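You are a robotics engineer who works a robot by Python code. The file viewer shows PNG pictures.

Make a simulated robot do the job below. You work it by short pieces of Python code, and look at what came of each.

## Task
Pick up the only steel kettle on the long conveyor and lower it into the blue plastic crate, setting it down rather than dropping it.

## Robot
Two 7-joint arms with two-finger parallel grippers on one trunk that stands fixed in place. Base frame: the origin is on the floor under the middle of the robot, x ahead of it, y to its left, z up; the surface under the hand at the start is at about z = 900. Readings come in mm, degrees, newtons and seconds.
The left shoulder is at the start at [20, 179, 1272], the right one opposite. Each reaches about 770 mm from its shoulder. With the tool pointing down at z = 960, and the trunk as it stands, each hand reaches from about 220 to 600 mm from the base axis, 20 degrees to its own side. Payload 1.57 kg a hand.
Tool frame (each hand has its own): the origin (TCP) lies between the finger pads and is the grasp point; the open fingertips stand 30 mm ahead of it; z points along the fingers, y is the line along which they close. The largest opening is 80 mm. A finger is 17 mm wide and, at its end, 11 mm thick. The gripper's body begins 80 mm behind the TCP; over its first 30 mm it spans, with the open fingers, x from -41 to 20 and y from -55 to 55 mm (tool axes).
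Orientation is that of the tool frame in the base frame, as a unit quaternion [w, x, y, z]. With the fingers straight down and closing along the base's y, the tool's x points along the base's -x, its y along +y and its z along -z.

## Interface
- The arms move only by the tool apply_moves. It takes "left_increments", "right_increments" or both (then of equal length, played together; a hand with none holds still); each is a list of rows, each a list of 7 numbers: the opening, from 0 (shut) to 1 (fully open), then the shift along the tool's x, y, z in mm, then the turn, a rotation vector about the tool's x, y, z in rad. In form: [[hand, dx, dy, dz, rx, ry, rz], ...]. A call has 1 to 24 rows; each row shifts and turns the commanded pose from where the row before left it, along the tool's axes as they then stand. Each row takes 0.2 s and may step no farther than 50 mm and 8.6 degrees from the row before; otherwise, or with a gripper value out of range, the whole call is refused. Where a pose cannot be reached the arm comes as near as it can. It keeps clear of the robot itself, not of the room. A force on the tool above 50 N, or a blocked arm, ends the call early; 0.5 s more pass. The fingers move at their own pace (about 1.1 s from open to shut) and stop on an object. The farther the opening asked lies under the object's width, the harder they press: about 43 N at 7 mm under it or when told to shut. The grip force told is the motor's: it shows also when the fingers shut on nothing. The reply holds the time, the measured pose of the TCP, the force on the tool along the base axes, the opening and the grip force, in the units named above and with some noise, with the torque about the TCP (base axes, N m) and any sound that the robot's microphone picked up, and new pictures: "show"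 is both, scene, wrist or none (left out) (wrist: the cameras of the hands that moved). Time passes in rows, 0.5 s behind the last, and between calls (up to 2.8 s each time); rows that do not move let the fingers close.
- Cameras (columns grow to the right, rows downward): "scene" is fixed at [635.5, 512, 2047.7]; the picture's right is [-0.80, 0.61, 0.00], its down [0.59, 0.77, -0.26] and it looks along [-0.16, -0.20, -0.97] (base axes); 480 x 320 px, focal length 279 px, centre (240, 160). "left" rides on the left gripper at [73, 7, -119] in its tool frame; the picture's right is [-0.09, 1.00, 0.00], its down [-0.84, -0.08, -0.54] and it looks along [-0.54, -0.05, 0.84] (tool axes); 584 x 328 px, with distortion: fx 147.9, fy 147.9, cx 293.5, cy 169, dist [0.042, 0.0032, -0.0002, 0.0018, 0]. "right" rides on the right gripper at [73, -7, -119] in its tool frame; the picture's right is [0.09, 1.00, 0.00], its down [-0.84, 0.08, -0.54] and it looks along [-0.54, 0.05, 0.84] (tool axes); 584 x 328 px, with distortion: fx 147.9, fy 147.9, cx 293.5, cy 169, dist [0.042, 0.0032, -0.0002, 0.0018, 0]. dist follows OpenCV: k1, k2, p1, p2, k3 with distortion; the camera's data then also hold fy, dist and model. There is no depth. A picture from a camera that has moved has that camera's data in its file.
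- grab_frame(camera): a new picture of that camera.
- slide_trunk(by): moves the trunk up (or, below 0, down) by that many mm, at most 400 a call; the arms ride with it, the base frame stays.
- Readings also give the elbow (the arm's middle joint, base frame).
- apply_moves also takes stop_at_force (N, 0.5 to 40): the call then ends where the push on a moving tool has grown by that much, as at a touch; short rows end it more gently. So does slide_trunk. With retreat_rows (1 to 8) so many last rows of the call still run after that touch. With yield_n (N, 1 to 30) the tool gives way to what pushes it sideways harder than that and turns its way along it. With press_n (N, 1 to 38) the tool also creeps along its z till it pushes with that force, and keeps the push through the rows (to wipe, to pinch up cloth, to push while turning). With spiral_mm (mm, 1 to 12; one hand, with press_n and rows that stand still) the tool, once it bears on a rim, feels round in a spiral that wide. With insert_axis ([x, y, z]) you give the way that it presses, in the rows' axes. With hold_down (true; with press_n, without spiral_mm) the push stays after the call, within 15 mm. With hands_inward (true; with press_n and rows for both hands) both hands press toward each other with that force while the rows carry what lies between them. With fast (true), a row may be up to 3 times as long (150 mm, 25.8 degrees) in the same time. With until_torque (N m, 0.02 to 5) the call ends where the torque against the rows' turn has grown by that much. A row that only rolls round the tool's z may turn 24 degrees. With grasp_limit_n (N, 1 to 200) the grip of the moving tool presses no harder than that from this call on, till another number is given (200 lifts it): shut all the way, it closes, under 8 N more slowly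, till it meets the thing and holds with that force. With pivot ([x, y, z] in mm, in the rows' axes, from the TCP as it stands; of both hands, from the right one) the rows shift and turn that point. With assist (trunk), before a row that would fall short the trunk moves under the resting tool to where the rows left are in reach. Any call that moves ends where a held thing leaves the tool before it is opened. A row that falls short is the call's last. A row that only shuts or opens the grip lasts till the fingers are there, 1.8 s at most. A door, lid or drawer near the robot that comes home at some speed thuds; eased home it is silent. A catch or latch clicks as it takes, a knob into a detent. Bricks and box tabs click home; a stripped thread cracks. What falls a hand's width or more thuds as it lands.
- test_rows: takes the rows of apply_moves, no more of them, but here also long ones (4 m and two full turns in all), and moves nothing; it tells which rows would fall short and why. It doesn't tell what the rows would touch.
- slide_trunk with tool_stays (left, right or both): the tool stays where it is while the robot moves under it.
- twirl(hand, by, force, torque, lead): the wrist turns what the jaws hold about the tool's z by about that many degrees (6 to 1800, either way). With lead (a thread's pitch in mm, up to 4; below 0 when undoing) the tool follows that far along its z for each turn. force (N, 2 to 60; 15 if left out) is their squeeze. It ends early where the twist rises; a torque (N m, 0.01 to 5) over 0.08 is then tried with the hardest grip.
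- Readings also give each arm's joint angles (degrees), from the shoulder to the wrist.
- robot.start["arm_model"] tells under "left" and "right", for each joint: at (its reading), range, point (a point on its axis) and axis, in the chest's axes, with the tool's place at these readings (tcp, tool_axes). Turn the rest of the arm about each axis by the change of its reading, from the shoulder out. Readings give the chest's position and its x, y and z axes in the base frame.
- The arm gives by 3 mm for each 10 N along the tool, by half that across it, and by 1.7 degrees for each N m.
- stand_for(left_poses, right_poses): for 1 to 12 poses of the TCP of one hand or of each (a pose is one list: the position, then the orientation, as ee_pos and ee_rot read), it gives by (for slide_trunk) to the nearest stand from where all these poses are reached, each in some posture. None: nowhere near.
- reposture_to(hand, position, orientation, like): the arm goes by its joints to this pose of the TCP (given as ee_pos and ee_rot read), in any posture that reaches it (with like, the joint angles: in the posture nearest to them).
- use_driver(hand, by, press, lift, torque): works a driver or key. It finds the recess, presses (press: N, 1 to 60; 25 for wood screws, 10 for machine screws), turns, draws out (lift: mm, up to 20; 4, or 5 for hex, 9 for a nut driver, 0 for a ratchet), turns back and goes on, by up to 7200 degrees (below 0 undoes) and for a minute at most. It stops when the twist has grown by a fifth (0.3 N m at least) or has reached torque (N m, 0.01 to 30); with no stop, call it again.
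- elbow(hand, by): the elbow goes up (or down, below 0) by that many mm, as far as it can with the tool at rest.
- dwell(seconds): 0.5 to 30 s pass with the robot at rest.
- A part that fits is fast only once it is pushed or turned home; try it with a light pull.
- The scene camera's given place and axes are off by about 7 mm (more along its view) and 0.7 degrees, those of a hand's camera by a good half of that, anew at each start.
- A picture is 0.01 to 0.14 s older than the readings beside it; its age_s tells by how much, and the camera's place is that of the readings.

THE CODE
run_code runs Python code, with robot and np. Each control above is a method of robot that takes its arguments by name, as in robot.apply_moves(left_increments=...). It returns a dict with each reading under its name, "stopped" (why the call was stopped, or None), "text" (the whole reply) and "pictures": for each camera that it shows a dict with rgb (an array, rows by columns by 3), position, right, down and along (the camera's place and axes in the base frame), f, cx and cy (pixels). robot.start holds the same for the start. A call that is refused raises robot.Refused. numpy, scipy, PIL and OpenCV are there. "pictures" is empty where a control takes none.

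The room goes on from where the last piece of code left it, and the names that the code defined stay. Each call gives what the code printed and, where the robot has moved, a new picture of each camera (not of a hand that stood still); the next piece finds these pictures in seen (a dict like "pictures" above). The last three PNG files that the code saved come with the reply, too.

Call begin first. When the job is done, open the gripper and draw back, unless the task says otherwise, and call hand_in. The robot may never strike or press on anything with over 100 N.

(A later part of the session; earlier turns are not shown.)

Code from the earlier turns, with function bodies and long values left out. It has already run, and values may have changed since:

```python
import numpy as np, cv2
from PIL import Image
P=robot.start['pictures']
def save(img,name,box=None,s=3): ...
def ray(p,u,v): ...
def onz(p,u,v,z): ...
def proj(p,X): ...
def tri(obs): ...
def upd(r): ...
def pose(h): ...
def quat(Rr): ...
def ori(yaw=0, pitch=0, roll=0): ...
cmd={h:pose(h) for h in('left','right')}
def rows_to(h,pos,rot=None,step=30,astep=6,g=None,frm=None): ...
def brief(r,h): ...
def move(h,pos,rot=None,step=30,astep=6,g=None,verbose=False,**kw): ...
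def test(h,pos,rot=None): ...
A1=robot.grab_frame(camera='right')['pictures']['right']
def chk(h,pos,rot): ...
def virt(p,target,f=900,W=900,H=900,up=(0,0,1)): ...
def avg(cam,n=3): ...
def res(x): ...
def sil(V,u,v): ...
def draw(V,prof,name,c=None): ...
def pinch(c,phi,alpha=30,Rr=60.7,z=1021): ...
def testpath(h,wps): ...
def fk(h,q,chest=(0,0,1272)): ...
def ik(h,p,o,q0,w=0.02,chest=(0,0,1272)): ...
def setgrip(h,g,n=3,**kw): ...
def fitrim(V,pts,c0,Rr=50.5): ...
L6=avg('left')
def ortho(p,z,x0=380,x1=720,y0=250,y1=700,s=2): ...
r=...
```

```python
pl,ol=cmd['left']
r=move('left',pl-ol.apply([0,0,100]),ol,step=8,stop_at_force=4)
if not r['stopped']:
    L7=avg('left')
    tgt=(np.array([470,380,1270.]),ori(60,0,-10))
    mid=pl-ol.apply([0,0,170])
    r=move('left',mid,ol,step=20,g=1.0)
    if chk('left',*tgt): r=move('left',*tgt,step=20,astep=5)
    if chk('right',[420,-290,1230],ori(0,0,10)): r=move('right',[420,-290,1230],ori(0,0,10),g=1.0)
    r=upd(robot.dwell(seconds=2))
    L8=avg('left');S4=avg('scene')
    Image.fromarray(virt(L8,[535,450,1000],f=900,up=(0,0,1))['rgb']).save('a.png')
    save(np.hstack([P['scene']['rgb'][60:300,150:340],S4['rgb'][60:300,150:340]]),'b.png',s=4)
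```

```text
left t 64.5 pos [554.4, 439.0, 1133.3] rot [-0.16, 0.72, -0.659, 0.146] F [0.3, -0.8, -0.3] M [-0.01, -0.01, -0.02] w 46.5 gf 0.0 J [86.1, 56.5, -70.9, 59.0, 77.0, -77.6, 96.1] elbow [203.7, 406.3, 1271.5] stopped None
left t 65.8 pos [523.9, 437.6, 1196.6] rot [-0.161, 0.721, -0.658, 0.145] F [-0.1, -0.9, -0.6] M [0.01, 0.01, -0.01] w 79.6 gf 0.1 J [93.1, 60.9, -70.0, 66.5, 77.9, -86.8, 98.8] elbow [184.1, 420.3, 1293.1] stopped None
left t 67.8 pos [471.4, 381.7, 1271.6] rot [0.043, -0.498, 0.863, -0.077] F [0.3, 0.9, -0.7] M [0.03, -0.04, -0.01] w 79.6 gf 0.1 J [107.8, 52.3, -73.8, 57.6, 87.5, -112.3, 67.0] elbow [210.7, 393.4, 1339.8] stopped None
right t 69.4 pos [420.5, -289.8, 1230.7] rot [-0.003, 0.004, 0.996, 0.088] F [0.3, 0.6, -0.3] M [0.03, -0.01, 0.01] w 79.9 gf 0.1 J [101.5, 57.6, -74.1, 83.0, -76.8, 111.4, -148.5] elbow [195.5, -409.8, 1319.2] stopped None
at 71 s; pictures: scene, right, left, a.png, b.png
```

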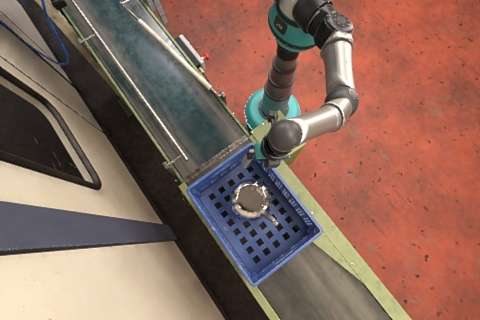

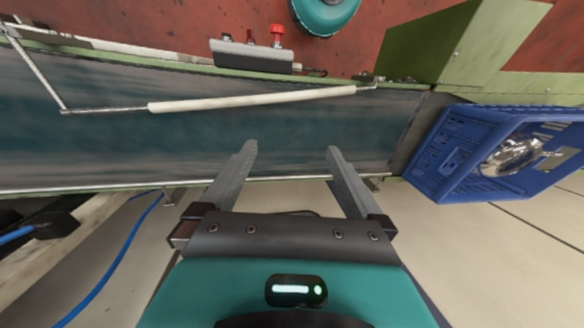

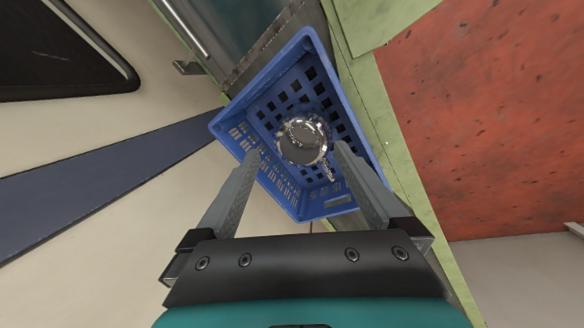

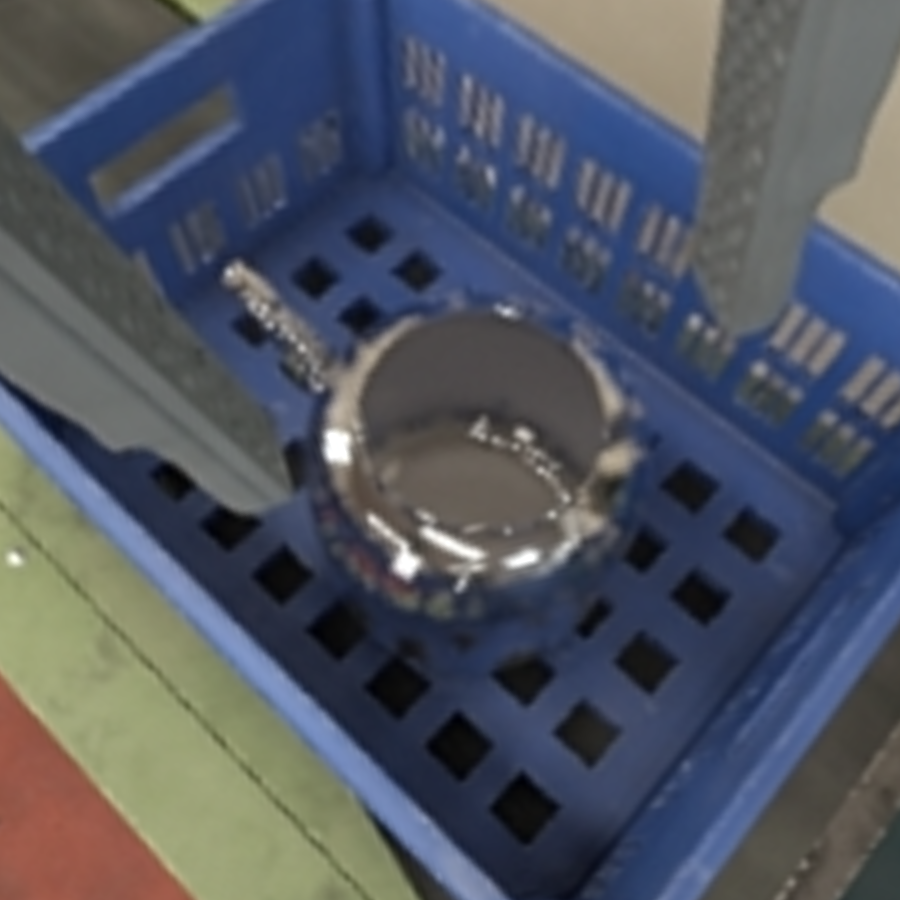

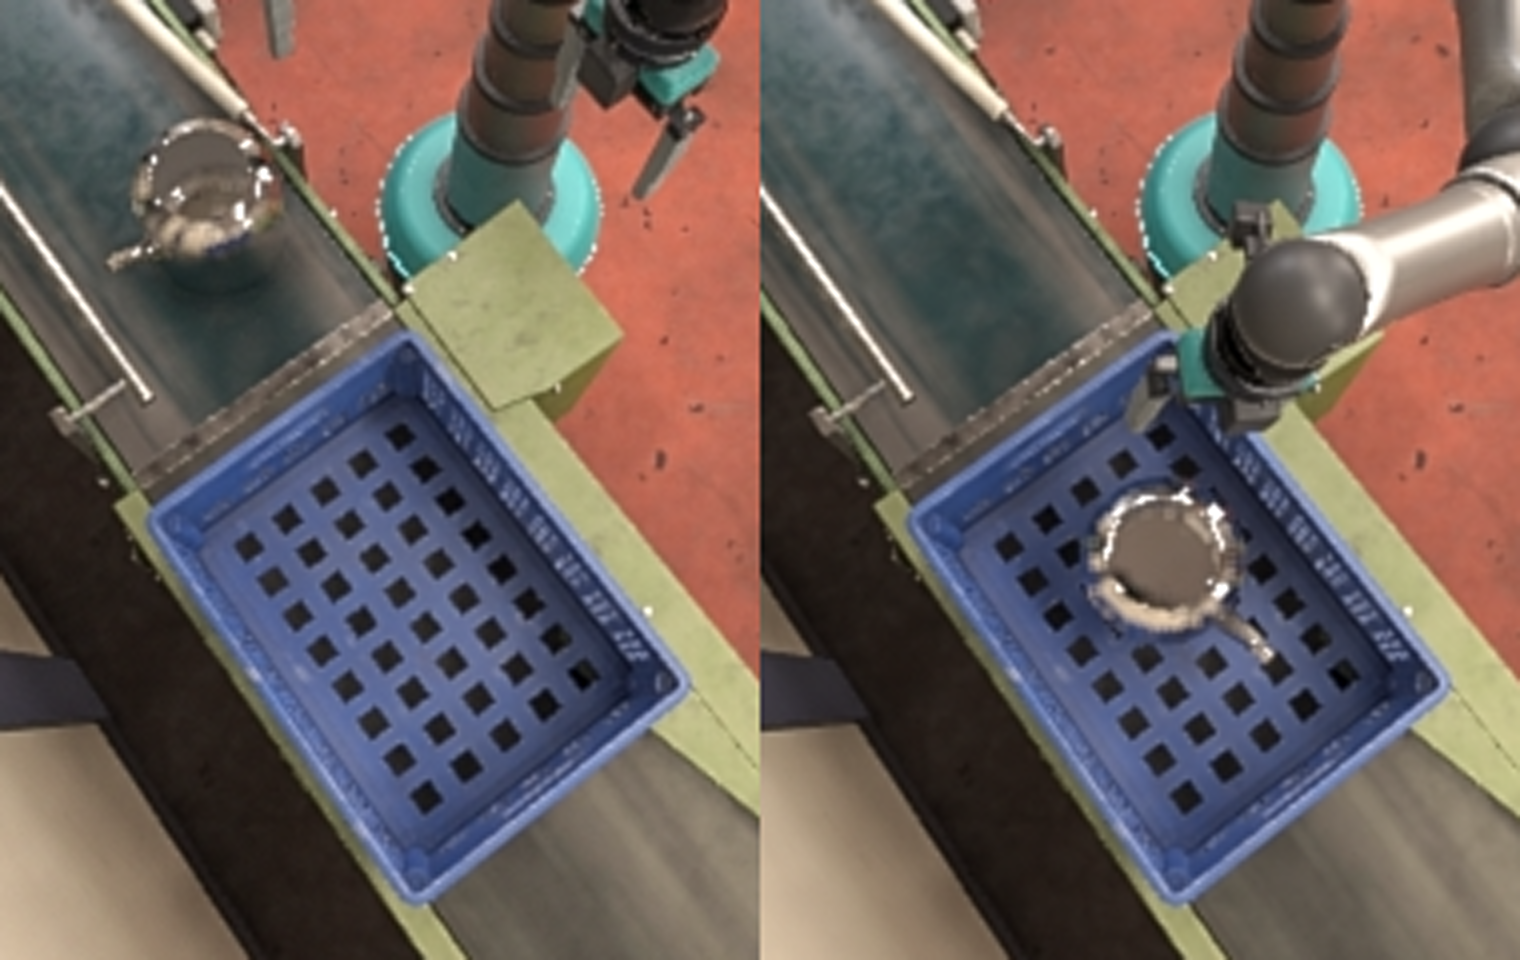

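Request:
hand_in()

```text
Handed in.
```

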